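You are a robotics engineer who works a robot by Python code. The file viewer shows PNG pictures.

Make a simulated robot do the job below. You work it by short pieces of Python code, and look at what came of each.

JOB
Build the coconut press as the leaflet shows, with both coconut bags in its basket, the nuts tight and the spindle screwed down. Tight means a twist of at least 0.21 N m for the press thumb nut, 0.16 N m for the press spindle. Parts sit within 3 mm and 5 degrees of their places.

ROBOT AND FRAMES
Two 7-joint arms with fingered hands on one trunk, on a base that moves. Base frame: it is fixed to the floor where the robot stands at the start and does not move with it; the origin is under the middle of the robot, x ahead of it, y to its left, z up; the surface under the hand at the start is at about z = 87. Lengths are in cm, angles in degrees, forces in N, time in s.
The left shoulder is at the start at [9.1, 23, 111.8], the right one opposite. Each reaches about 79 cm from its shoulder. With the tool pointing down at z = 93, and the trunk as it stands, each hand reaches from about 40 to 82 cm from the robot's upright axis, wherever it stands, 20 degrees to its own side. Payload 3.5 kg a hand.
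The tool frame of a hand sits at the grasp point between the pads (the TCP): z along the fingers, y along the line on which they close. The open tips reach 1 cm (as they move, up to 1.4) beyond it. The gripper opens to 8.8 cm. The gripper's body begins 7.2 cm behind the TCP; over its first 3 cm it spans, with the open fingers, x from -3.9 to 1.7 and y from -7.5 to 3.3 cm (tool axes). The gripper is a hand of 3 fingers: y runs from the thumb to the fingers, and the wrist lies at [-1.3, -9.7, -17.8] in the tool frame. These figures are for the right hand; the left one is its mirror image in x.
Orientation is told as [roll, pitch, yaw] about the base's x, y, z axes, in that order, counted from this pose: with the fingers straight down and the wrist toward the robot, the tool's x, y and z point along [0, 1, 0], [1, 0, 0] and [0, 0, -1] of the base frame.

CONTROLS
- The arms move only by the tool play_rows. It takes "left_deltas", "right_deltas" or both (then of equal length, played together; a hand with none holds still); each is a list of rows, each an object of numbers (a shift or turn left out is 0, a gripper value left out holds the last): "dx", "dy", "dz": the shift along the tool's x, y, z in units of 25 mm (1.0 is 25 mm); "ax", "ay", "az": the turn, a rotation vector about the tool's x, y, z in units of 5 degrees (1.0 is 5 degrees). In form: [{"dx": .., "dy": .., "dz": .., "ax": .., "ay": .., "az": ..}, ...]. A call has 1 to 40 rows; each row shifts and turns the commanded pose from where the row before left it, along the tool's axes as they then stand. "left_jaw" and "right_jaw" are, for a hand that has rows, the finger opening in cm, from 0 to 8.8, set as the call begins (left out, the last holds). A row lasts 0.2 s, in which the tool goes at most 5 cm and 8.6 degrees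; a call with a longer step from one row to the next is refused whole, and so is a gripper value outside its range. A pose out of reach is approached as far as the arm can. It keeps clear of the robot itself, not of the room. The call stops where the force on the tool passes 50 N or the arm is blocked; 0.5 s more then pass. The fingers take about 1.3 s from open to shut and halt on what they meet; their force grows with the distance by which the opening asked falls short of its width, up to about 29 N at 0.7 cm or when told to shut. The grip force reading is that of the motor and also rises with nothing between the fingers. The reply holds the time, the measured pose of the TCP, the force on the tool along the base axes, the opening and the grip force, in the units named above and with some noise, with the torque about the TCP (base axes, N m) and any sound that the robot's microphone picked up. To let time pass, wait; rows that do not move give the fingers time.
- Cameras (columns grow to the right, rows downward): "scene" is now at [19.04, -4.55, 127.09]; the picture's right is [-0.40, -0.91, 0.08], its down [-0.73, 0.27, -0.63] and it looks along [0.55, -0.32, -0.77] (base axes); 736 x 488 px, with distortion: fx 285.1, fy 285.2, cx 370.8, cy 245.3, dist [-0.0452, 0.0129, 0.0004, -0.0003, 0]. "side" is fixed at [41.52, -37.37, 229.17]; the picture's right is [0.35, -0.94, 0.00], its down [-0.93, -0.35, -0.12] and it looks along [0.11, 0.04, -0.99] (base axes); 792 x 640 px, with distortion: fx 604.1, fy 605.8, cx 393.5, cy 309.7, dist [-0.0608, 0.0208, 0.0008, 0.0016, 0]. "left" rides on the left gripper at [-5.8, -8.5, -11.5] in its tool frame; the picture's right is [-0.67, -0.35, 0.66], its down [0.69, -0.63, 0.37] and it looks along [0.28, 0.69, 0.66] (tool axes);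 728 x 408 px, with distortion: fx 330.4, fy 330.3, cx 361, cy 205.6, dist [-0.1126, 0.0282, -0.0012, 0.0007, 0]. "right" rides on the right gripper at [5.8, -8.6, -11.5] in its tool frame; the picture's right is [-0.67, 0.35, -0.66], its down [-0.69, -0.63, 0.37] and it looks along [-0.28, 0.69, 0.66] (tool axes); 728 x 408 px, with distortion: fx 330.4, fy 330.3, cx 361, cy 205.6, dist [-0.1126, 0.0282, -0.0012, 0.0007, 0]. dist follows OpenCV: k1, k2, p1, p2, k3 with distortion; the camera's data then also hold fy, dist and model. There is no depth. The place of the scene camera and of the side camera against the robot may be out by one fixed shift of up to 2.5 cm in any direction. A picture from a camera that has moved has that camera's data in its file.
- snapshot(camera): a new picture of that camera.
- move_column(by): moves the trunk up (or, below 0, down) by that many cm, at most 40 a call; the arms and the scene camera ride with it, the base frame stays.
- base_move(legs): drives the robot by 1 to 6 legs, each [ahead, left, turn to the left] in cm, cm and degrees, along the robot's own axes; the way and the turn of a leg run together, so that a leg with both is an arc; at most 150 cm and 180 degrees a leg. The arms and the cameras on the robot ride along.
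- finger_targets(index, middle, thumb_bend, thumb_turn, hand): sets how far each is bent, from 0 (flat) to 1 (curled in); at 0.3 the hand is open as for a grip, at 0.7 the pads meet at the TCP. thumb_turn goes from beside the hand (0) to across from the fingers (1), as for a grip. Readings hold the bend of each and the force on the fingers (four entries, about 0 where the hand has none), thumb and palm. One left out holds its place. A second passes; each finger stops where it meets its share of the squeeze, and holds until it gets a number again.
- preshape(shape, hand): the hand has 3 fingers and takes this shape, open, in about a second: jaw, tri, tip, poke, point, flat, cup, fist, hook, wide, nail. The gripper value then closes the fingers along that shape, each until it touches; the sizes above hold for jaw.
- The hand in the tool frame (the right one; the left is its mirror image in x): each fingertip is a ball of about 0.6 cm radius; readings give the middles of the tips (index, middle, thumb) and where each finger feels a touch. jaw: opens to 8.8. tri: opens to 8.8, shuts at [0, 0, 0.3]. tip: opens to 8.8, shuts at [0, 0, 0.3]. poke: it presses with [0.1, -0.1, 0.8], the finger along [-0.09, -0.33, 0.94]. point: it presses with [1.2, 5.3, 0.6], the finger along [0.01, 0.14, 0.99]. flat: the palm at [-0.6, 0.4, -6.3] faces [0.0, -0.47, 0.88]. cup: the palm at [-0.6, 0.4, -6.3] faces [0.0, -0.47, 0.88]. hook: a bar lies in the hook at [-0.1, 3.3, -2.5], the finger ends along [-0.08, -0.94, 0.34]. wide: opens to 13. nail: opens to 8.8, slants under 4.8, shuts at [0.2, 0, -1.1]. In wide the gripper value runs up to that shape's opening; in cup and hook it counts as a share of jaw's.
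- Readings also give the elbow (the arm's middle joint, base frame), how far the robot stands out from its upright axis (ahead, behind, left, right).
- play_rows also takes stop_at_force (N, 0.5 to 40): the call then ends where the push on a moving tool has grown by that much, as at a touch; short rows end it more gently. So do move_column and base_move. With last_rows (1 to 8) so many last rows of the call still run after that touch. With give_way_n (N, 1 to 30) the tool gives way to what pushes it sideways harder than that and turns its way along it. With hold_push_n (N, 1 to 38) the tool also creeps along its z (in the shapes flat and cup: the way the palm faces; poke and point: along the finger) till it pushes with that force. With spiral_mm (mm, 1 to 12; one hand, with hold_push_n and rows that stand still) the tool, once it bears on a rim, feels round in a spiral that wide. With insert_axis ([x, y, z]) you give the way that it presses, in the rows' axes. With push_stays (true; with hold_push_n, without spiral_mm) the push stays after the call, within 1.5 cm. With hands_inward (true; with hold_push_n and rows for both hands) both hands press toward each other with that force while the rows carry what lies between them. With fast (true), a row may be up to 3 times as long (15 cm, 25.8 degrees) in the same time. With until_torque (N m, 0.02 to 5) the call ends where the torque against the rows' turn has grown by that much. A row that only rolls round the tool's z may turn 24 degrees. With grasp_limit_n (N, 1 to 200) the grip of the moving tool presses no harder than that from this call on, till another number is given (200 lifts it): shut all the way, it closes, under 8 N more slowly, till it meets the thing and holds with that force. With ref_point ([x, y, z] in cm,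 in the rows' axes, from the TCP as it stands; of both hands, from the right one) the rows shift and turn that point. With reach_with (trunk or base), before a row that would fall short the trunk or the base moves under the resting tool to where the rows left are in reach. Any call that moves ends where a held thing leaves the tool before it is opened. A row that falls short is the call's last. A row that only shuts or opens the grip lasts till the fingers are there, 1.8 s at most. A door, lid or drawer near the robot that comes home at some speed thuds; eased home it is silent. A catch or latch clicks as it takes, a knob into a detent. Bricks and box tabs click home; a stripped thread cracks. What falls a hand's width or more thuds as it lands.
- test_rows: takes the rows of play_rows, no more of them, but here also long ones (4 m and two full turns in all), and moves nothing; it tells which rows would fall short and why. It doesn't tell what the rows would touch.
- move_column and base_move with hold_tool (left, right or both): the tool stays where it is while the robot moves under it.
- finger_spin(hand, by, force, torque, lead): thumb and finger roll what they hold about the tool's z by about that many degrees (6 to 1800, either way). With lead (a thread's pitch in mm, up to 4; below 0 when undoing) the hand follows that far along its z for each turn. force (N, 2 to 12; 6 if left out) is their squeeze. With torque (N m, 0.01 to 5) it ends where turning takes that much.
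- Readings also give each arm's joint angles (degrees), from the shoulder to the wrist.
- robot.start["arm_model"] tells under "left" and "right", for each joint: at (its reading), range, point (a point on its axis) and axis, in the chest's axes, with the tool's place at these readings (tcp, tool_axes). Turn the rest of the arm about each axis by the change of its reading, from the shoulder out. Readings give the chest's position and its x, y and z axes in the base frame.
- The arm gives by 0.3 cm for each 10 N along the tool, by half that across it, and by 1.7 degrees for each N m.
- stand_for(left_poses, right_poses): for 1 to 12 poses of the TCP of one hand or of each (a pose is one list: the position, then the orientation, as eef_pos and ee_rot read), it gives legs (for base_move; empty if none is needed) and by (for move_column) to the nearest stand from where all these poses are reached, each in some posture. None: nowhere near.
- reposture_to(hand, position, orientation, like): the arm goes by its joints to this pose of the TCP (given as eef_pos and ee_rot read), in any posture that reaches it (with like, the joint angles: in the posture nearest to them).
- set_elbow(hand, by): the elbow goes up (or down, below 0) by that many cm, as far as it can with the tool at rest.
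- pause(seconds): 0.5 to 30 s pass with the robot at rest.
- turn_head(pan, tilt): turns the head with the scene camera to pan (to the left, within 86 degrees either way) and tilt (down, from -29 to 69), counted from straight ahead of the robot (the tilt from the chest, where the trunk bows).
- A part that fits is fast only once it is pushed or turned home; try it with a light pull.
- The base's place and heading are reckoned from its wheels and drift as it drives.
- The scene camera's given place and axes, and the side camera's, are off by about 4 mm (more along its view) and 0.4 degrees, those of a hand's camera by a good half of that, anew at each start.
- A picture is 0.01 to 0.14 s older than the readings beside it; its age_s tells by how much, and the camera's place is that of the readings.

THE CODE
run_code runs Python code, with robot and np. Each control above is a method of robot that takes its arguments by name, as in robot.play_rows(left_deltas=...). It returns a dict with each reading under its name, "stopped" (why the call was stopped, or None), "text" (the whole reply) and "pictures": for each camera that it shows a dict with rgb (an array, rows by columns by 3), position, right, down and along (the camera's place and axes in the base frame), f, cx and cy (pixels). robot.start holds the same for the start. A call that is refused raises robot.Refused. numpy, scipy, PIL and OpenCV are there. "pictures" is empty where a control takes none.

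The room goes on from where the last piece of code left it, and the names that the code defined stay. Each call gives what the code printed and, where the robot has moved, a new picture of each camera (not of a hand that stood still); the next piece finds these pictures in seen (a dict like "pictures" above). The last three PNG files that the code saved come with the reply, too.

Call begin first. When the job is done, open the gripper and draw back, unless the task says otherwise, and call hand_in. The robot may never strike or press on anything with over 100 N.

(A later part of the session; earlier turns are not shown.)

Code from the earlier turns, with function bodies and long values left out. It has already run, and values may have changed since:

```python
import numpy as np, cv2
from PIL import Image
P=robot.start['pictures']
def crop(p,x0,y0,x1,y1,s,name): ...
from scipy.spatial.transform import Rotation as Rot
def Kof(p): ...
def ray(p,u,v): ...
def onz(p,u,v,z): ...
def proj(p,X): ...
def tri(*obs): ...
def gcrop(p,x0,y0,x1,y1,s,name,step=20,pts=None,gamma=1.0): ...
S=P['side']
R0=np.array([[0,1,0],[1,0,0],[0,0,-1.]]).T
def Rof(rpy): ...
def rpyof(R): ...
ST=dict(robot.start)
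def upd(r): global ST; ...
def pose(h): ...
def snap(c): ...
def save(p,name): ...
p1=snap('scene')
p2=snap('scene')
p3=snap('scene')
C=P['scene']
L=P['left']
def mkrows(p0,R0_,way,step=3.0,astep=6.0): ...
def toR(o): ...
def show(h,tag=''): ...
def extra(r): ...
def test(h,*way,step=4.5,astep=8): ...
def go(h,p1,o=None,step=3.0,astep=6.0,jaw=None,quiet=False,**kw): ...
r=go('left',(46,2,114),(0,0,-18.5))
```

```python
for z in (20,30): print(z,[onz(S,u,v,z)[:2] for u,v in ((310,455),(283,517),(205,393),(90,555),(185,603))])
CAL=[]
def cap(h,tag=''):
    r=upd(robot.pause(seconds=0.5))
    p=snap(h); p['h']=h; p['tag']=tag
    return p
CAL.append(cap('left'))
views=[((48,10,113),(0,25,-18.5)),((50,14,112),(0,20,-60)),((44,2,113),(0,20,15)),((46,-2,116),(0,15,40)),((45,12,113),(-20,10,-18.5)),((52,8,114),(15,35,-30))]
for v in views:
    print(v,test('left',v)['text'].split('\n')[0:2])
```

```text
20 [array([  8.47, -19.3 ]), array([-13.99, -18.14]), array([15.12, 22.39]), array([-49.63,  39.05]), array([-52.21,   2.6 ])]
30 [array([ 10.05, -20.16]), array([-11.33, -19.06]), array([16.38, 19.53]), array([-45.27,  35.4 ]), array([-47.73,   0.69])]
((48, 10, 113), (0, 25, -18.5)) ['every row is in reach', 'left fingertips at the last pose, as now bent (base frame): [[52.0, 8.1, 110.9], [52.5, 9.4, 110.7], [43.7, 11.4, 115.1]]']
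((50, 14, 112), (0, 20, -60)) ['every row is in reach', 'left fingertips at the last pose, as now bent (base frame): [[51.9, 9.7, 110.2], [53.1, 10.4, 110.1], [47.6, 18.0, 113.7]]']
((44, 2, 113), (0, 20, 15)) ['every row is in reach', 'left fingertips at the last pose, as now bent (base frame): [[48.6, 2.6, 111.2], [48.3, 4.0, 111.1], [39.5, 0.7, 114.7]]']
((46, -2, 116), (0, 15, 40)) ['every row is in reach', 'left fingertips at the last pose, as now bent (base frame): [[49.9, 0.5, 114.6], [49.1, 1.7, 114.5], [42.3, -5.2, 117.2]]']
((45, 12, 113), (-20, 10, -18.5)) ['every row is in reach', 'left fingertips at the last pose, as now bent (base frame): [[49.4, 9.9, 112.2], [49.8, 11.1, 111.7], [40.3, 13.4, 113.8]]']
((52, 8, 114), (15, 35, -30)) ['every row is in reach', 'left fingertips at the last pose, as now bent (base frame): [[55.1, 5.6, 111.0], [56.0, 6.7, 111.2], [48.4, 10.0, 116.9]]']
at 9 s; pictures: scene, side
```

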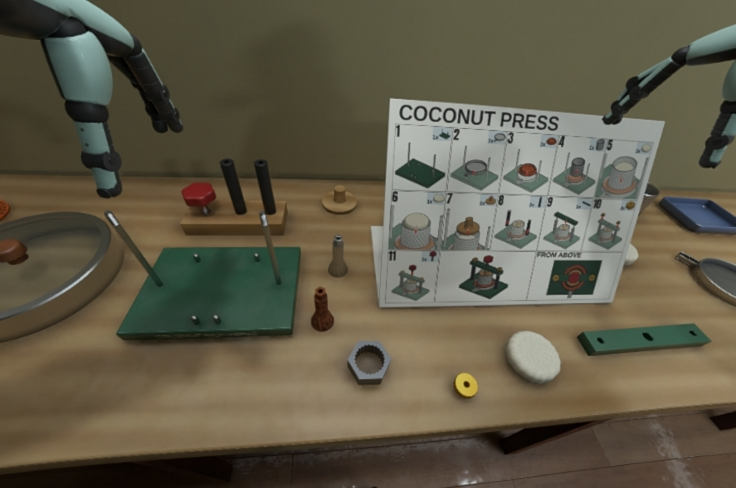

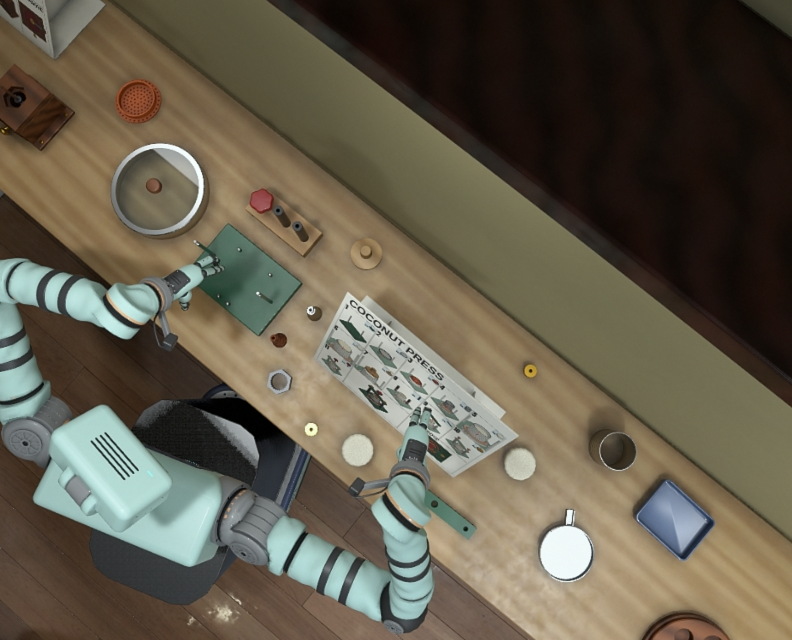

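```python
for v in views:
    r=go('left',*v)
    if r['stopped']: break
    CAL.append(cap('left'))
def montage(ims,cols,name):
    ims=[i['rgb'] if isinstance(i,dict) else i for i in ims]
    H=max(i.shape[0] for i in ims);W=max(i.shape[1] for i in ims)
    rows=(len(ims)+cols-1)//cols
    M=np.zeros((rows*H,cols*W,3),np.uint8)
    for k,i in enumerate(ims): M[(k//cols)*H:(k//cols)*H+i.shape[0],(k%cols)*W:(k%cols)*W+i.shape[1]]=i
    Image.fromarray(M).save(name)
montage(CAL[1:],2,'a.png')
```

```text
>> left joints allow a turn about the tool's z of: [50.0, -50.0]
 left pos [48.09, 9.89, 113.05] rot [0.2, 24.7, -18.5] F [0.7, -1.0, -0.6] T [0.02, 0.0, -0.03] gap 8.75 gf 0.1 stop None
  >> left joints allow a turn about the tool's z of: [20.0, -120.0]
 left pos [49.86, 13.98, 112.06] rot [0.1, 19.8, -59.7] F [-0.1, 0.7, -0.3] T [-0.01, -0.03, -0.01] gap 8.75 gf 0.0 stop None
  >> left joints allow a turn about the tool's z of: [120.0, -20.0]
 left pos [44.02, 1.84, 112.92] rot [0.2, 20.1, 14.7] F [0.0, 0.5, 0.7] T [-0.03, 0.05, 0.01] gap 8.75 gf 0.0 stop None
  >> left joints allow a turn about the tool's z of: [150.0, 0.0]
 left pos [45.81, -1.8, 116.19] rot [0.1, 15.1, 40.2] F [-0.7, -1.5, 0.4] T [0.01, 0.02, -0.02] gap 8.75 gf 0.1 stop None
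  >> left joints allow a turn about the tool's z of: [70.0, -70.0]
 left pos [45.11, 11.96, 112.86] rot [-20.1, 9.9, -18.4] F [-0.5, 0.4, -0.6] T [0.04, 0.04, 0.01] gap 8.75 gf 0.0 stop None
  >> left joints allow a turn about the tool's z of: [20.0, -70.0]
 left pos [52.01, 8.14, 114.11] rot [15.1, 35.1, -29.7] F [0.4, 0.1, -0.4] T [-0.04, -0.03, 0.01] gap 8.75 gf 0.0 stop None
at 25 s; pictures: scene, left, side, a.png
```

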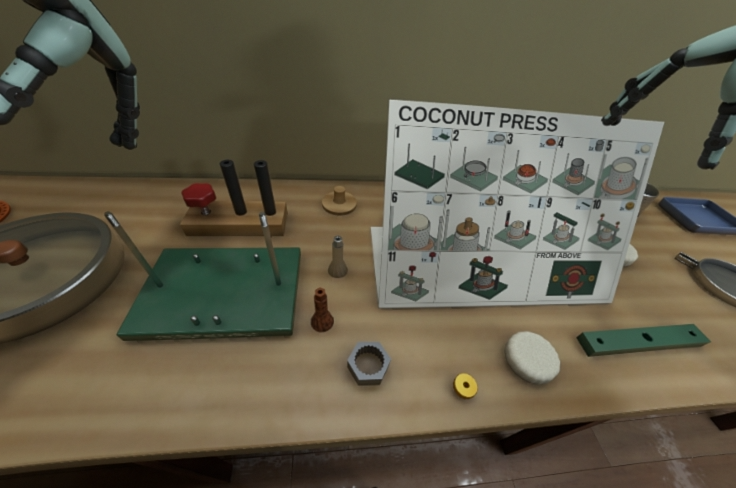

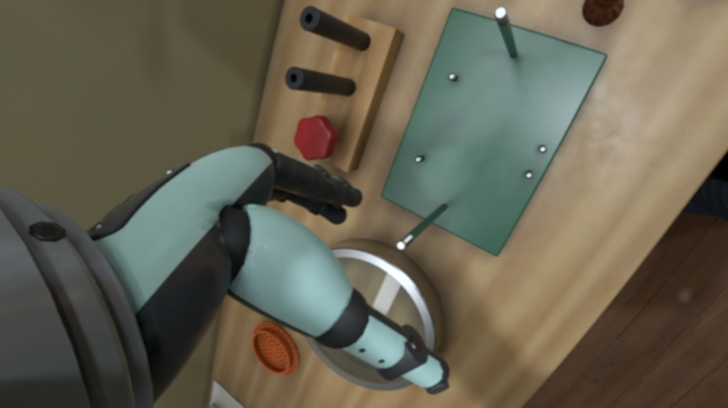

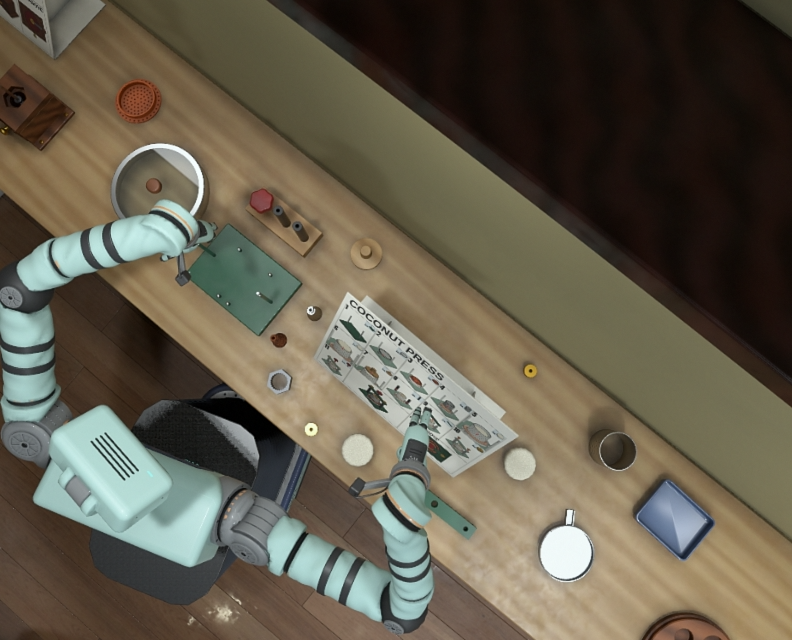

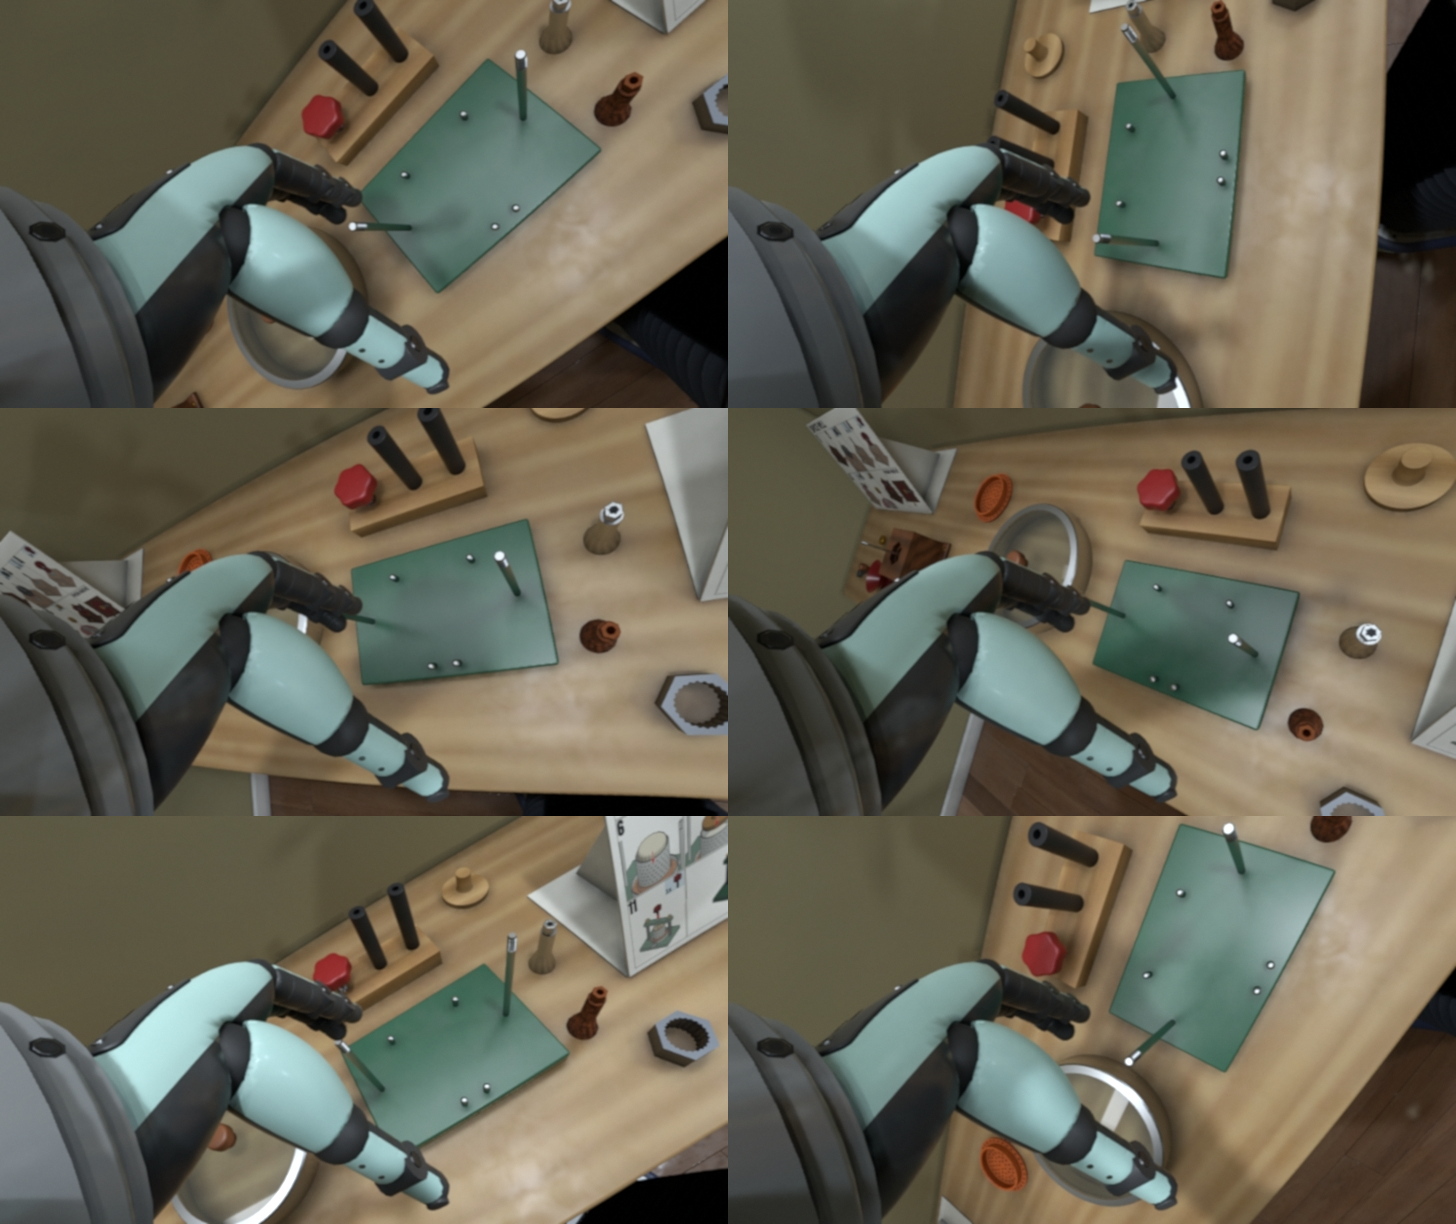

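```python
from scipy.optimize import least_squares
c1,c2,c3,c4,c5,c6=CAL[1:7]
F={}
F['pinBR']=tri((c1,464,115),(c3,470,150),(c6,453,76.5))
F['pinBL']=tri((c1,404.5,175),(c3,393,169),(c6,419,158.5))
F['pinFR']=tri((c1,516,208),(c3,457,255),(c6,542.5,149))
F['pinFL']=tri((c1,495,227),(c3,432,258),(c6,529,175))
F['postR']=tri((c1,520.5,55),(c3,499.5,148),(c6,500,12))
F['postL']=tri((c1,352.5,227),(c2,369,238),(c6,400.5,246))
F['sp1']=tri((c1,328,49),(c4,464,51),(c6,294,78))
F['sp2']=tri((c3,427,3),(c4,520,50),(c6,309,17))
F['brown']=tri((c1,635,80),(c3,611,223),(c4,578,325))
F['silver']=tri((c3,613,103),(c4,643,225),(CAL[0],575,135))
F['cBR']=tri((c1,488,59),(c3,527,112),(c6,453,8))
F['cBL']=tri((c3,351,162),(c4,398,152),(c6,382,195))
F['cFR']=tri((c1,600,150),(c3,557,255),(c6,606,56))
F['cFL']=tri((c1,440,292),(c2,497,277),(c6,497,255))
for k,v in F.items(): print(k,v)
def patches(imgs,pts,name,w=9,s=5,marks=None):
    rows=[]
    for i,p in enumerate(imgs):
        row=[]
        pad=cv2.copyMakeBorder(p['rgb'],w+2,w+2,w+2,w+2,cv2.BORDER_CONSTANT)
        for k,X in pts.items():
            u,v=proj(p,X)[0]
            if not(0<=u<p['rgb'].shape[1] and 0<=v<p['rgb'].shape[0]): row.append(np.zeros((2*w*s+2,2*w*s+2,3),np.uint8));continue
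            M=np.array([[s,0,w*s-s*u],[0,s,w*s-s*v]],float)
            c=cv2.warpAffine(p['rgb'],M,(2*w*s,2*w*s),flags=cv2.INTER_CUBIC)
            cv2.drawMarker(c,(w*s,w*s),(255,0,255),cv2.MARKER_CROSS,5,1)
            if marks and (i,k) in marks:
                a,b=marks[(i,k)]; cv2.circle(c,(int(round(w*s+s*(a-u))),int(round(w*s+s*(b-v)))),1,(0,255,0),-1)
            row.append(cv2.copyMakeBorder(c,1,1,1,1,cv2.BORDER_CONSTANT))
        rows.append(np.hstack(row))
    Image.fromarray(np.vstack(rows)).save(name)
X0={k:v[0] for k,v in F.items()}
patches(CAL,X0,'a.png')
```

```text
pinBR (array([54.91, -3.11, 89.69]), [0.06, 0.05, 0.07])
pinBL (array([57.98,  5.97, 89.7 ]), [0.06, 0.07, 0.05])
pinFR (array([45.18,  3.65, 89.44]), [0.09, 0.04, 0.12])
pinFL (array([46.08,  6.42, 89.44]), [0.07, 0.05, 0.11])
postR (array([ 49.19,  -5.49, 102.88]), [0.05, 0.01, 0.06])
postL (array([ 54.52,  11.31, 103.34]), [0.03, 0.08, 0.1])
sp1 (array([68.02, -2.07, 99.81]), [0.14, 0.12, 0.15])
sp2 (array([66.4 , -7.34, 99.78]), [0.07, 0.11, 0.11])
brown (array([ 41.53, -10.28,  94.42]), [0.08, 0.07, 0.13])
silver (array([ 50.36, -15.81,  94.  ]), [0.07, 0.03, 0.04])
cBR (array([ 55.8 , -10.41,  88.42]), [0.06, 0.03, 0.09])
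cBL (array([63.4 , 11.59, 87.63]), [0.09, 0.13, 0.13])
cFR (array([40.84, -5.42, 88.37]), [0.08, 0.03, 0.12])
cFL (array([47.87, 16.07, 88.62]), [0.22, 0.03, 0.18])
at 25 s; pictures: a.png
```

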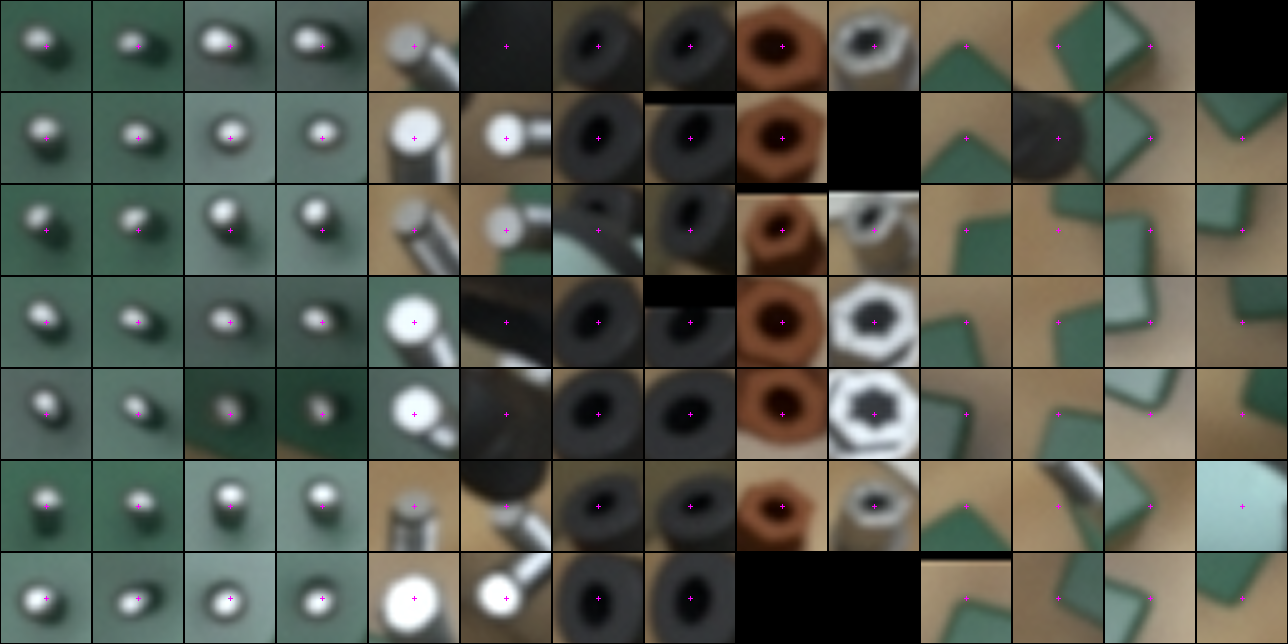

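```python
def blob(p,u,v,bright=True,rad=5,frac=0.55):
    g=cv2.GaussianBlur(p['rgb'].astype(np.float32).mean(2),(0,0),0.6)
    s=6;w=rad+3
    M=np.array([[s,0,w*s-s*u],[0,s,w*s-s*v]],float)
    c=cv2.warpAffine(g,M,(2*w*s,2*w*s),flags=cv2.INTER_CUBIC,borderMode=cv2.BORDER_REPLICATE)
    if not bright: c=-c
    yy,xx=np.mgrid[:c.shape[0],:c.shape[1]]
    m=(xx-w*s)**2+(yy-w*s)**2<(rad*s)**2
    k=np.argmax(np.where(m,c,-1e9)); ky,kx=np.unravel_index(k,c.shape)
    ring=((xx-kx)**2+(yy-ky)**2<((rad+1)*s)**2)&((xx-kx)**2+(yy-ky)**2>((rad-1.5)*s)**2)
    bg=np.median(c[ring]); th=bg+frac*(c[ky,kx]-bg)
    n,lab=cv2.connectedComponents((c>th).astype(np.uint8))
    mm=lab==lab[ky,kx]; wt=mm*np.minimum(c-th,0.3*(c[ky,kx]-th)+1e-6)
    return u+((xx*wt).sum()/wt.sum()-w*s)/s, v+((yy*wt).sum()/wt.sum()-w*s)/s
bad={(0,'postL'),(3,'postL'),(4,'postL'),(5,'postL'),(2,'sp1'),(1,'silver'),(6,'silver'),(6,'brown'),(3,'sp2'),(0,'postR'),(2,'postR'),(5,'postR'),(2,'postL')}
keys=['pinBR','pinBL','pinFR','pinFL','postR','postL','sp1','sp2','brown','silver']
OB={}
for i,p in enumerate(CAL):
    for k in keys:
        if (i,k) in bad: continue
        u,v=proj(p,X0[k])[0]
        OB[(i,k)]=blob(p,u,v,bright=k.startswith('p'),rad=5 if k!='silver' else 4)
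def corr(p,x):
    # x: shift (cm) and rotation (deg) in the camera's own axes
    q=dict(p);A=np.stack([p['right'],p['down'],p['along']],1)
    q['position']=p['position']+A@x[:3]
    B=A@Rot.from_rotvec(x[3:6],degrees=True).as_matrix()
    q['right'],q['down'],q['along']=B.T
    return q
def res(x):
    out=[];cs=[corr(p,x[:6]) for p in CAL]
    for (i,k),uv in OB.items():
        j=keys.index(k); out+=list(proj(cs[i],x[6+3*j:9+3*j])[0]-uv)
    return np.r_[out,x[:3]/0.25*0.4,x[3:6]/0.25*0.4]
x0=np.r_[np.zeros(6),np.concatenate([X0[k] for k in keys])]
s=least_squares(res,x0,loss='soft_l1',f_scale=0.5)
print(s.x[:6],np.sqrt(np.mean(s.fun[:-6]**2)),np.sqrt(np.diag(np.linalg.inv(s.jac.T@s.jac)))[:6]*0.4)
X1={k:s.x[6+3*j:9+3*j] for j,k in enumerate(keys)}
for k in keys: print(k,X1[k])
e=s.fun[:-6].reshape(-1,2)
for i in range(7): print(i,np.mean([e[n] for n,(a,k) in enumerate(OB) if a==i],0),np.std([e[n] for n,(a,k) in enumerate(OB) if a==i],0))
patches([corr(p,s.x[:6]) for p in CAL],X1,'a.png',marks=OB,s=6)
```

```text
[-0.04 -0.17 -0.02 -0.22 -0.09  0.02] 0.6029416777520191 [0.07 0.08 0.05 0.13 0.1  0.09]
pinBR [55.01 -3.1  90.31]
pinBL [57.95  5.93 90.36]
pinFR [45.3   3.61 90.3 ]
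pinFL [46.19  6.32 90.34]
postR [ 49.29  -5.48 103.13]
postL [ 54.8   11.31 103.12]
sp1 [ 67.84  -1.98 100.26]
sp2 [ 66.03  -7.22 100.32]
brown [ 41.7  -10.23  94.54]
silver [ 50.45 -15.68  94.42]
0 [ 0.13 -0.01] [0.24 0.11]
1 [-0.22  0.26] [0.16 0.19]
2 [0.   1.68] [0.1  0.29]
3 [ 0.12 -0.26] [0.07 0.16]
4 [-0.25  0.42] [0.32 0.28]
5 [-0.07 -1.04] [0.31 0.28]
6 [ 0.39 -0.4 ] [0.38 0.19]
at 25 s; pictures: a.png
```

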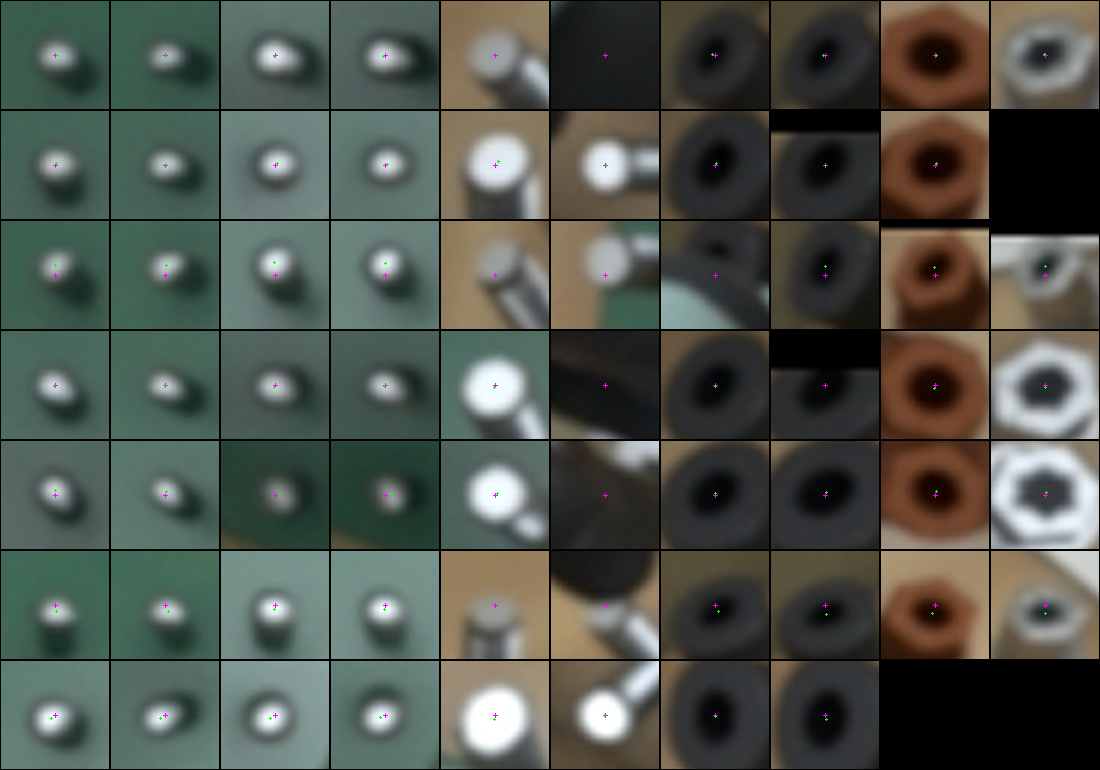

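```python
CORR={'left':s.x[:6].copy(),'right':np.zeros(6),'scene':np.zeros(6),'side':np.zeros(6)}
r=go('left',(44,36,118),(0,0,-10))
viewsR=[((40,-8,119),(0,0,0)),((47,-3,114),(0,25,0)),((50,-3,113),(0,20,45)),((47,4,113),(0,20,-20)),((46,8,116),(0,15,-40)),((46,-4,114),(20,10,10)),((52,0,114),(-15,35,10)),((49,2,112),(0,10,70))]
print(test('right',((34,-40,121),(0,0,0)),viewsR[0])['text'])
for v in viewsR: print(v,test('right',((34,-40,121),(0,0,0)),viewsR[0],v)['text'].split('\n')[0:1])
```

```text
>> left joints allow a turn about the tool's z of: [40.0, -90.0]
 left pos [44.09, 36.2, 117.94] rot [-0.1, 0.2, -10.1] F [0.7, -0.2, -0.2] T [0.0, -0.03, 0.01] gap 8.75 gf 0.1 stop None
right hand would fall short: row 10 (row 10: joint 2 at its end (1 is at the shoulder); short by 2.9 cm and 0.0 degrees; another posture of the arm reaches the last pose; with reach_with the robot looks for a place from which the rows are in reach)
right fingertips at the last pose, as now bent (base frame): [[44.8, -7.5, 118.8], [44.9, -8.9, 118.7], [34.9, -8.0, 118.9]]
((40, -8, 119), (0, 0, 0)) ['right hand would fall short: row 10 (row 10: joint 2 at its end (1 is at the shoulder); short by 2.9 cm and 0.0 degrees; another posture of the arm reaches the last pose; with reach_with the robot looks for a place from which the rows are in reach)']
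((47, -3, 114), (0, 25, 0)) ['right hand would fall short: row 10, 11, 12, 13, 14 (row 10: joint 2 at its end (1 is at the shoulder); short by 2.9 cm and 0.0 degrees; another posture of the arm reaches the last pose; with reach_with the robot looks for a place from which the rows are in reach)']
((50, -3, 113), (0, 20, 45)) ['right hand would fall short: row 10, 11, 12, 13, 14, 15, 16, 17 (row 10: joint 2 at its end (1 is at the shoulder); short by 2.9 cm and 0.0 degrees; another posture of the arm reaches the last pose; with reach_with the robot looks for a place from which the rows are in reach)']
((47, 4, 113), (0, 20, -20)) ['right hand would fall short: row 10, 11, 12, 13, 14 (row 10: joint 2 at its end (1 is at the shoulder); short by 2.9 cm and 0.0 degrees; another posture of the arm reaches the last pose; with reach_with the robot looks for a place from which the rows are in reach)']
((46, 8, 116), (0, 15, -40)) ['right hand would fall short: row 10, 11, 12, 13, 14, 15, 16 (row 10: joint 2 at its end (1 is at the shoulder); short by 2.9 cm and 0.0 degrees; another posture of the arm reaches the last pose; with reach_with the robot looks for a place from which the rows are in reach)']
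((46, -4, 114), (20, 10, 10)) ['right hand would fall short: row 10, 13 (row 10: joint 2 at its end (1 is at the shoulder); short by 2.9 cm and 0.0 degrees; another posture of the arm reaches the last pose; with reach_with the robot looks for a place from which the rows are in reach)']
((52, 0, 114), (-15, 35, 10)) ['right hand would fall short: row 10, 11, 12, 13, 14, 15, 16 (row 10: joint 2 at its end (1 is at the shoulder); short by 2.9 cm and 0.0 degrees; another posture of the arm reaches the last pose; with reach_with the robot looks for a place from which the rows are in reach)']
((49, 2, 112), (0, 10, 70)) ['right hand would fall short: row 10, 11, 12, 13, 14, 15, 16, 17, 18, 19 (row 10: joint 2 at its end (1 is at the shoulder); short by 2.9 cm and 0.0 degrees; another posture of the arm reaches the last pose; with reach_with the robot looks for a place from which the rows are in reach)']
at 28 s; pictures: scene, left, side
```

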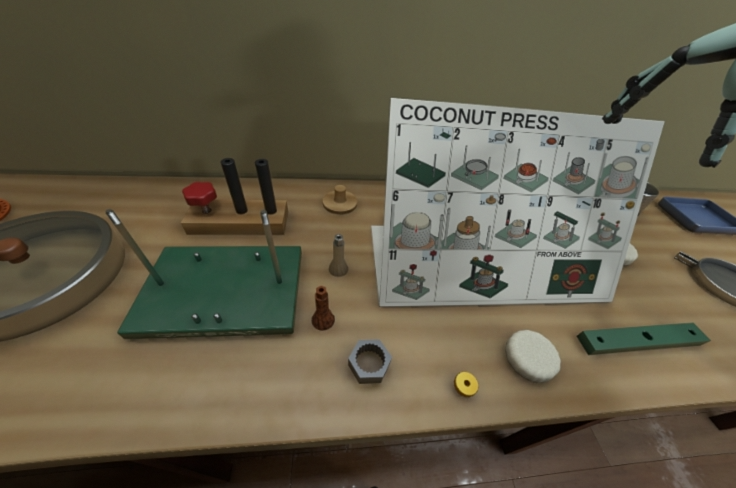

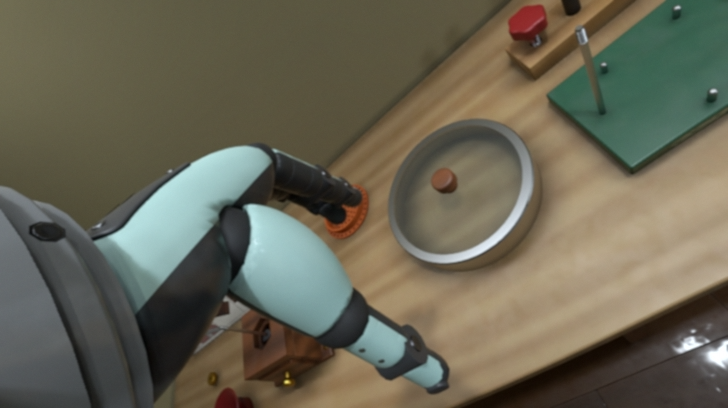

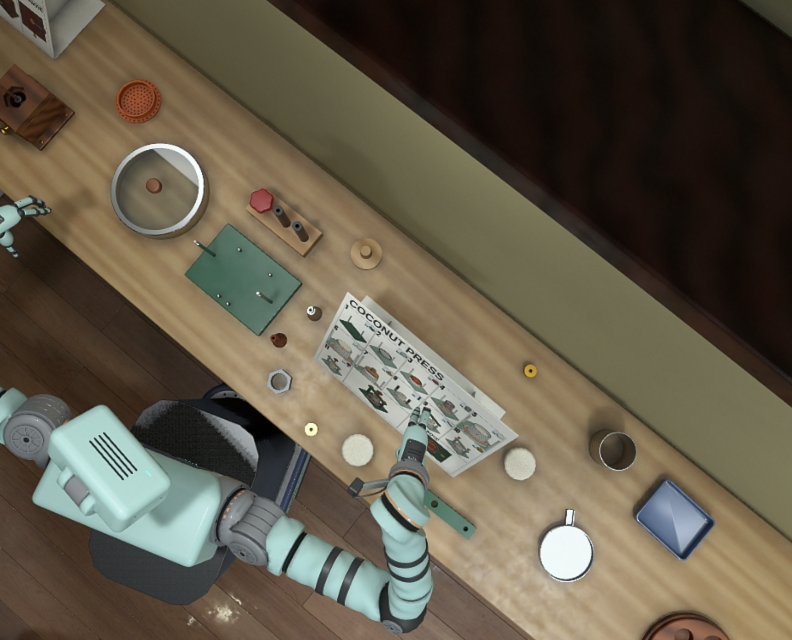

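```python
AM=robot.start['arm_model']
def chest(st=None):
    st=st or ST
    return np.array(st['chest position'],float),np.array(st['chest axes'],float).T
def fk(h,q,st=None,full=False):
    m=AM[h];R=np.eye(3);t=np.zeros(3);pts=[];axs=[]
    for i in range(7):
        a=np.array(m['axis'][i]);a/=np.linalg.norm(a);c=np.array(m['point'][i])
        pts.append(R@c+t);axs.append(R@a)
        Ri=Rot.from_rotvec(a*(q[i]-m['at'][i]),degrees=True).as_matrix()
        t=R@(c-Ri@c)+t;R=R@Ri
    cp,cR=chest(st)
    p=cR@(R@np.array(m['tcp'])+t)+cp; Rt=cR@R@np.array(m['tool_axes']).T
    if full: return p,Rt,np.array(pts)@cR.T+cp,np.array(axs)@cR.T
    return p,Rt
LIM=np.array(AM['left']['range'])
def ik(h,p,R,q0,st=None,w=0.02,qref=None):
    R=toR(R);q0=np.array(q0,float);qref=q0 if qref is None else np.array(qref,float)
    def f(q):
        a,B=fk(h,q,st)
        return np.r_[a-p,Rot.from_matrix(B.T@R).as_rotvec(degrees=True)*0.5,w*(q-qref)*0.1]
    s=least_squares(f,np.clip(q0,LIM[:,0]+2.1,LIM[:,1]-2.1),bounds=(LIM[:,0]+2,LIM[:,1]-2))
    return s.x,float(np.linalg.norm(s.fun[:6]))
for h in('left','right'):
    p,R=fk(h,ST[h+'_joint angles']);print(h,ST[h+'_joint angles'],p,rpyof(R),pose(h)[0])
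QN=[128,56,-72,105,121,-98,97]
for tp in [(40,-36,124),(45,-20,124),(46,-2,114)]:
    q,e=ik('right',np.array(tp),(0,0,10),QN);print(tp,q,e,fk('right',q,full=True)[2][3])
print(test('right',((36,-40,124),(0,0,5)))['text'])
```

```text
left [120.5, 108.1, -70.7, 109.2, 137.2, -100.1, 53.5] [ 43.95  36.29 118.06] [ -0.31  -0.16 -10.03] [ 44.09  36.2  117.94]
right [-30.7, 92.1, 89.8, 111.8, 143.5, -120.4, 62.7] [ 33.56 -44.47 116.42] [0.02 0.02 0.03] [ 33.79 -44.73 116.24]
(40, -36, 124) [ 130.99  106.83  -68.94  104.73  149.04 -117.69   62.73] 0.0007031139510530487 [ 13.06 -50.8  122.44]
(45, -20, 124) [ 132.94   82.02  -69.31  105.42  140.31 -112.89   84.28] 0.00037667313336342236 [ 23.23 -44.47 127.4 ]
(46, -2, 114) [ 131.39   54.77  -76.4   109.71  121.86 -100.43  107.38] 0.00019974319064838063 [ 31.98 -33.1  128.65]
every row is in reach
right fingertips at the last pose, as now bent (base frame): [[40.7, -39.0, 123.9], [40.9, -40.4, 123.8], [30.8, -40.4, 124.0]]
at 28 s; pictures: scene, side
```

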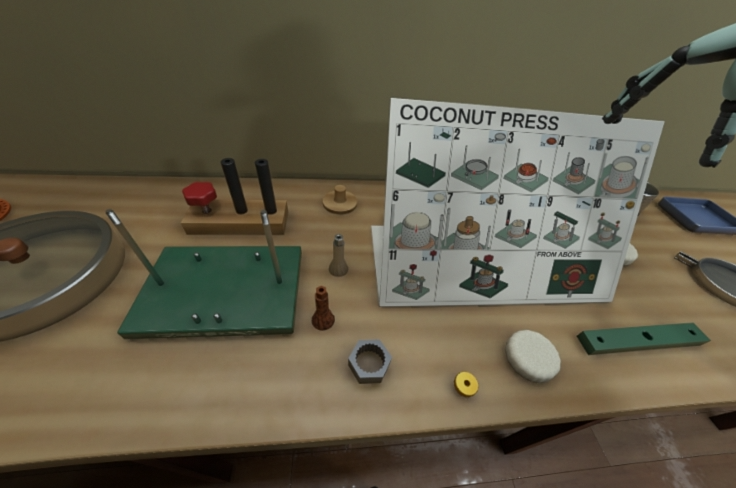

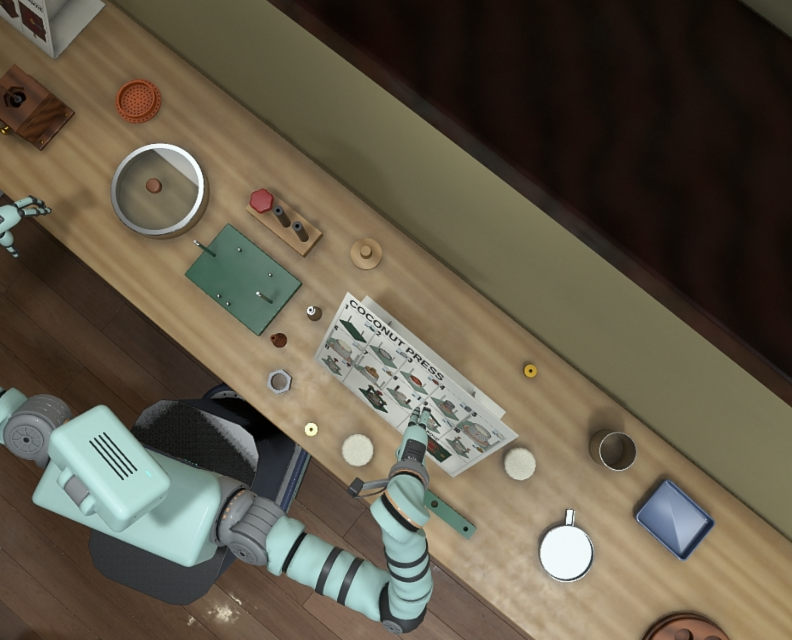

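```python
r=go('right',(35,-42,125),(0,0,0))
qa=np.array(ST['right_joint angles']);qb,e=ik('right',np.array((37,-38,125)),(0,0,0),[131,107,-69,105,149,-118,63]);print(qa,qb,e)
for t in np.linspace(0,1,9):
    p,R,pts,_=fk('right',qa+(qb-qa)*t,full=True);print(t,p,rpyof(R),pts[3])
```

```text
>> right joints allow a turn about the tool's z of: [30.0, -20.0]
 right pos [34.84, -41.93, 125.18] rot [0.1, 0.1, 0.1] F [-0.8, 0.7, 0.0] T [0.03, -0.01, 0.03] gap 8.78 gf 0.1 stop None
[ -30.7  107.5  100.    97.   155.6 -136.5   75.9] [ 133.8   109.86  -66.91  106.9   152.71 -128.82   77.21] 0.0004618392567495944
0.0 [ 34.51 -41.64 125.46] [-0.03 -0.02  0.05] [  9.66 -51.62 120.44]
0.125 [ 35.17 -41.06 124.9 ] [-0.58  0.04  0.33] [ 10.28 -51.62 120.22]
0.25 [ 35.84 -40.53 124.58] [-1.13  0.03  0.41] [ 10.88 -51.57 120.24]
0.375 [ 36.44 -40.05 124.48] [-1.57 -0.02  0.29] [ 11.37 -51.47 120.45]
0.5 [ 36.9  -39.64 124.55] [-1.79 -0.1   0.04] [ 11.7  -51.36 120.78]
0.625 [ 37.19 -39.27 124.71] [-1.73 -0.18 -0.24] [ 11.85 -51.26 121.17]
0.75 [ 37.29 -38.92 124.9 ] [-1.37 -0.2  -0.42] [ 11.83 -51.19 121.53]
0.875 [ 37.22 -38.51 125.01] [-0.76 -0.15 -0.38] [ 11.68 -51.15 121.81]
1.0 [ 37. -38. 125.] [ 0. -0.  0.] [ 11.47 -51.15 121.96]
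at 30 s; pictures: scene, right, side
```

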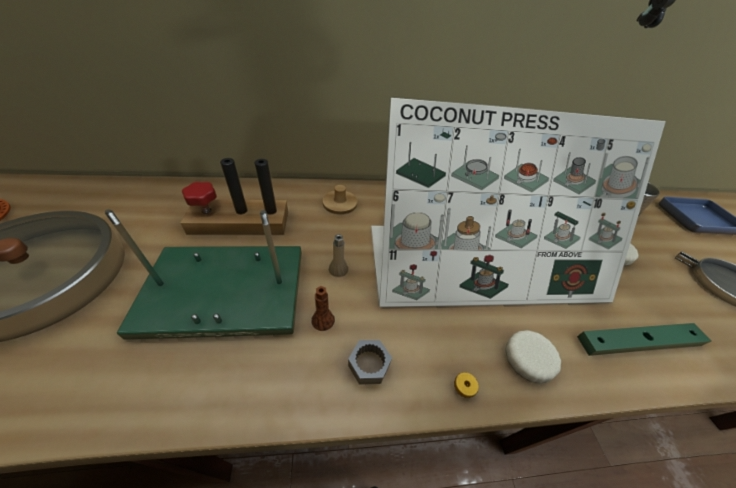

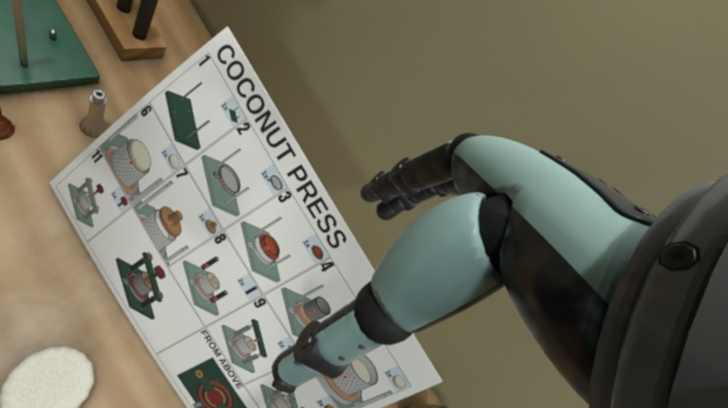

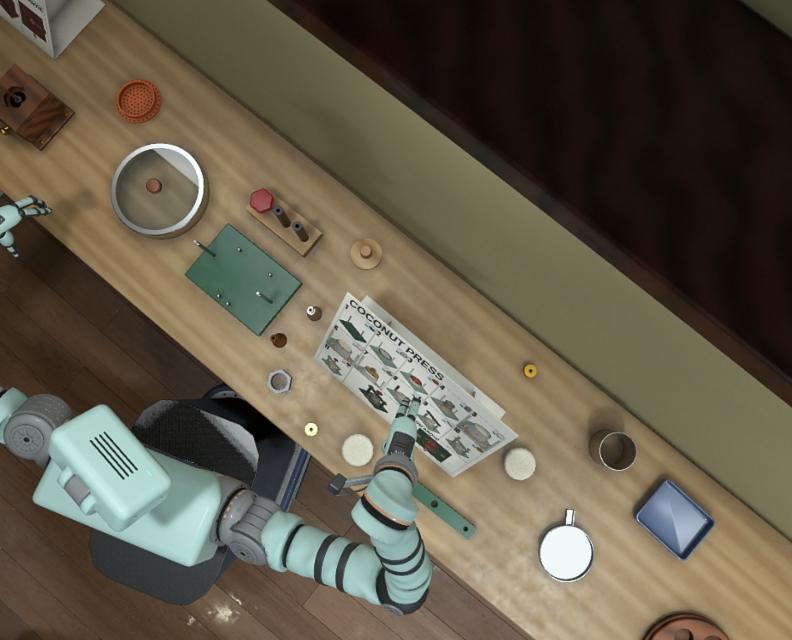

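```python
r=upd(robot.reposture_to(hand='right',position=[37,-38,125],orientation=[0,0,0],like=[float(a) for a in qb]));extra(r);show('right');print(ST['right_joint angles'])
print(test('right',((43,-10,122),(0,0,0)))['text'])
for v in viewsR[1:]: print(v,test('right',((43,-10,122),(0,0,0)),v)['text'].split('\n')[0:1])
```

```text
right pos [37.02, -38.05, 125.14] rot [0.1, 0.0, 0.0] F [-0.1, 0.6, -0.2] T [0.0, 0.01, -0.03] gap 8.78 gf 0.0 stop None
[94.0, 108.9, -25.8, 105.7, 154.9, -130.6, 79.3]
every row is in reach
right fingertips at the last pose, as now bent (base frame): [[47.9, -9.4, 121.6], [48.0, -10.8, 121.5], [37.9, -9.9, 121.7]]
((47, -3, 114), (0, 25, 0)) ['every row is in reach']
((50, -3, 113), (0, 20, 45)) ['every row is in reach']
((47, 4, 113), (0, 20, -20)) ['every row is in reach']
((46, 8, 116), (0, 15, -40)) ['every row is in reach']
((46, -4, 114), (20, 10, 10)) ['every row is in reach']
((52, 0, 114), (-15, 35, 10)) ['every row is in reach']
((49, 2, 112), (0, 10, 70)) ['every row is in reach']
at 34 s; pictures: scene, right, side
```

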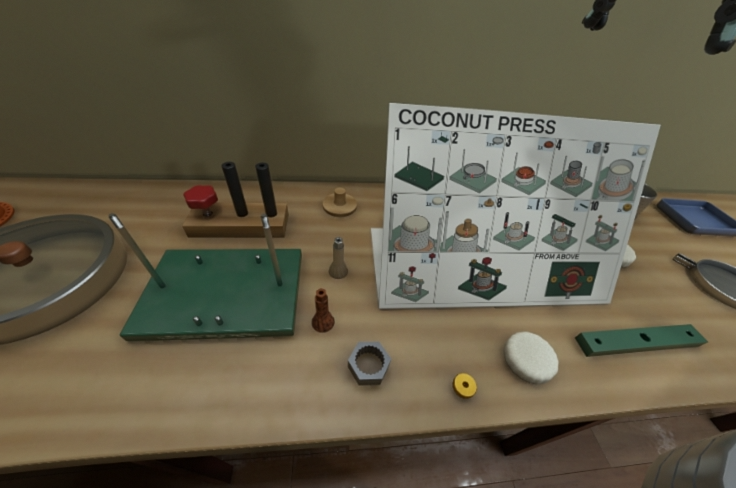

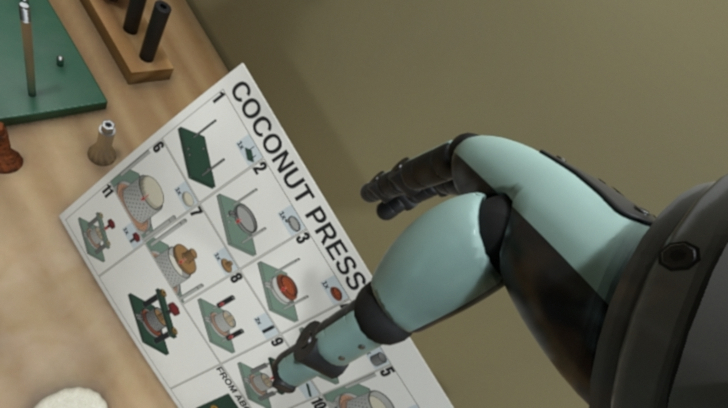

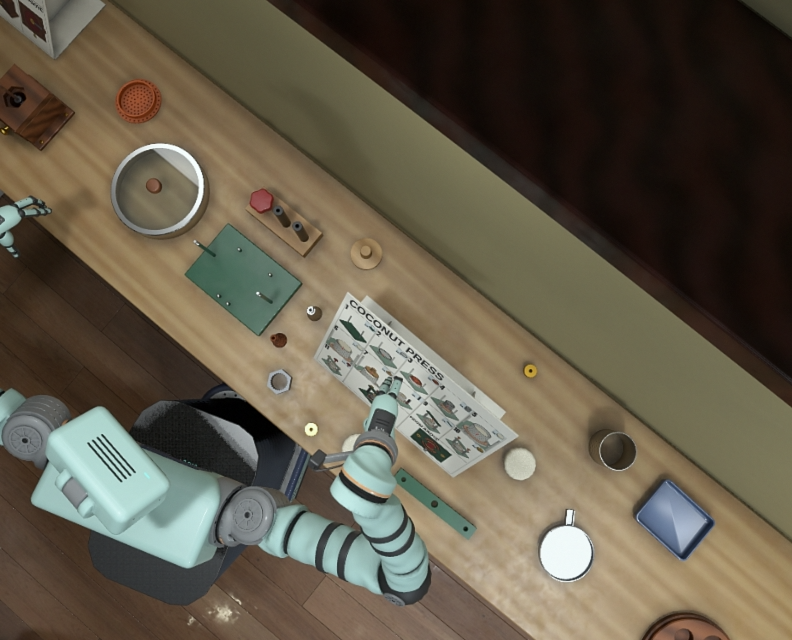

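```python
r=go('right',(43,-10,122),(0,0,0)); print(ST['right_joint angles'],ST['right_elbow'],ST['chest position'])
CALR=[]
for v in viewsR[1:]+[((46,2,113),(0,0,-18))]:
    t=test('right',v)['text']
    if not t.startswith('every'): print(v,t); continue
    r=go('right',*v); print(ST['right_joint angles'],ST['right_elbow'])
    if r['stopped']: break
    CALR.append(cap('right'))
montage(CALR,2,'a.png')
```

```text
>> right joints allow a turn about the tool's z of: [50.0, -90.0]
 right pos [43.05, -9.93, 121.9] rot [0.0, 0.0, 0.0] F [-0.1, 0.7, 0.0] T [-0.03, 0.0, -0.01] gap 8.78 gf 0.0 stop None
[125.8, 61.8, -56.0, 109.4, 143.5, -134.1, 126.2] [30.75, -37.26, 128.08] [3.32, 0.14, 109.98]
  >> right joints allow a turn about the tool's z of: [30.0, -90.0]
 right pos [47.01, -2.99, 113.91] rot [-0.3, 24.9, -0.1] F [0.5, 0.2, 0.5] T [-0.04, -0.02, -0.01] gap 8.78 gf 0.0 stop None
[119.8, 44.0, -63.2, 86.6, 150.0, -133.3, 120.8] [35.85, -29.71, 123.99]
  >> right joints allow a turn about the tool's z of: [90.0, -40.0]
 right pos [49.88, -2.96, 112.92] rot [-0.1, 19.9, 45.0] F [0.3, -1.0, -0.8] T [0.0, -0.04, -0.02] gap 8.78 gf 0.0 stop None
[105.9, 36.6, -42.6, 82.9, 139.7, -137.6, 76.8] [38.46, -27.94, 117.45]
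  >> right joints allow a turn about the tool's z of: [20.0, -130.0]
 right pos [46.97, 4.0, 113.29] rot [0.2, 20.1, -20.1] F [-0.2, -0.6, 0.2] T [0.03, 0.01, 0.0] gap 8.78 gf 0.1 stop None
[129.4, 34.3, -74.2, 80.9, 147.1, -126.8, 140.2] [35.24, -23.41, 127.17]
  >> right joints allow a turn about the tool's z of: [0.0, -170.0]
 right pos [45.87, 7.77, 115.69] rot [0.0, 15.3, -39.9] F [-0.3, 0.4, 0.0] T [0.01, 0.01, 0.0] gap 8.78 gf 0.0 stop None
[142.8, 25.1, -86.8, 69.3, 158.5, -129.3, 157.6] [31.27, -17.19, 131.52]
  >> right joints allow a turn about the tool's z of: [60.0, -100.0]
 right pos [46.26, -3.88, 114.11] rot [19.8, 9.7, 9.8] F [-0.3, 0.0, -0.1] T [-0.04, -0.01, 0.01] gap 8.78 gf 0.1 stop None
[104.6, 55.9, -46.4, 108.6, 126.9, -109.6, 112.7] [35.03, -37.38, 119.06]
  >> right joints allow a turn about the tool's z of: [10.0, -40.0]
 right pos [51.89, 0.03, 114.07] rot [-14.4, 35.1, 10.3] F [-0.2, -1.1, 0.1] T [-0.01, -0.01, 0.03] gap 8.78 gf 0.1 stop None
[127.9, 23.3, -75.1, 48.7, 159.7, -147.2, 93.7] [35.87, -17.64, 125.49]
  >> right joints allow a turn about the tool's z of: [120.0, -40.0]
 right pos [48.99, 1.96, 112.01] rot [0.1, 9.9, 70.1] F [-0.8, -1.3, 0.3] T [-0.01, -0.02, -0.01] gap 8.78 gf 0.1 stop None
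[101.4, 31.0, -36.5, 85.0, 130.7, -124.3, 48.4] [39.49, -26.26, 114.09]
  >> right joints allow a turn about the tool's z of: [40.0, -140.0]
 right pos [46.19, 2.06, 112.9] rot [0.3, -0.1, -18.2] F [-0.3, -0.8, -0.6] T [-0.01, -0.02, -0.03] gap 8.78 gf 0.0 stop None
[133.5, 38.8, -77.8, 99.6, 133.0, -124.7, 148.8] [33.95, -25.12, 129.72]
at 61 s; pictures: scene, right, side, a.png
```

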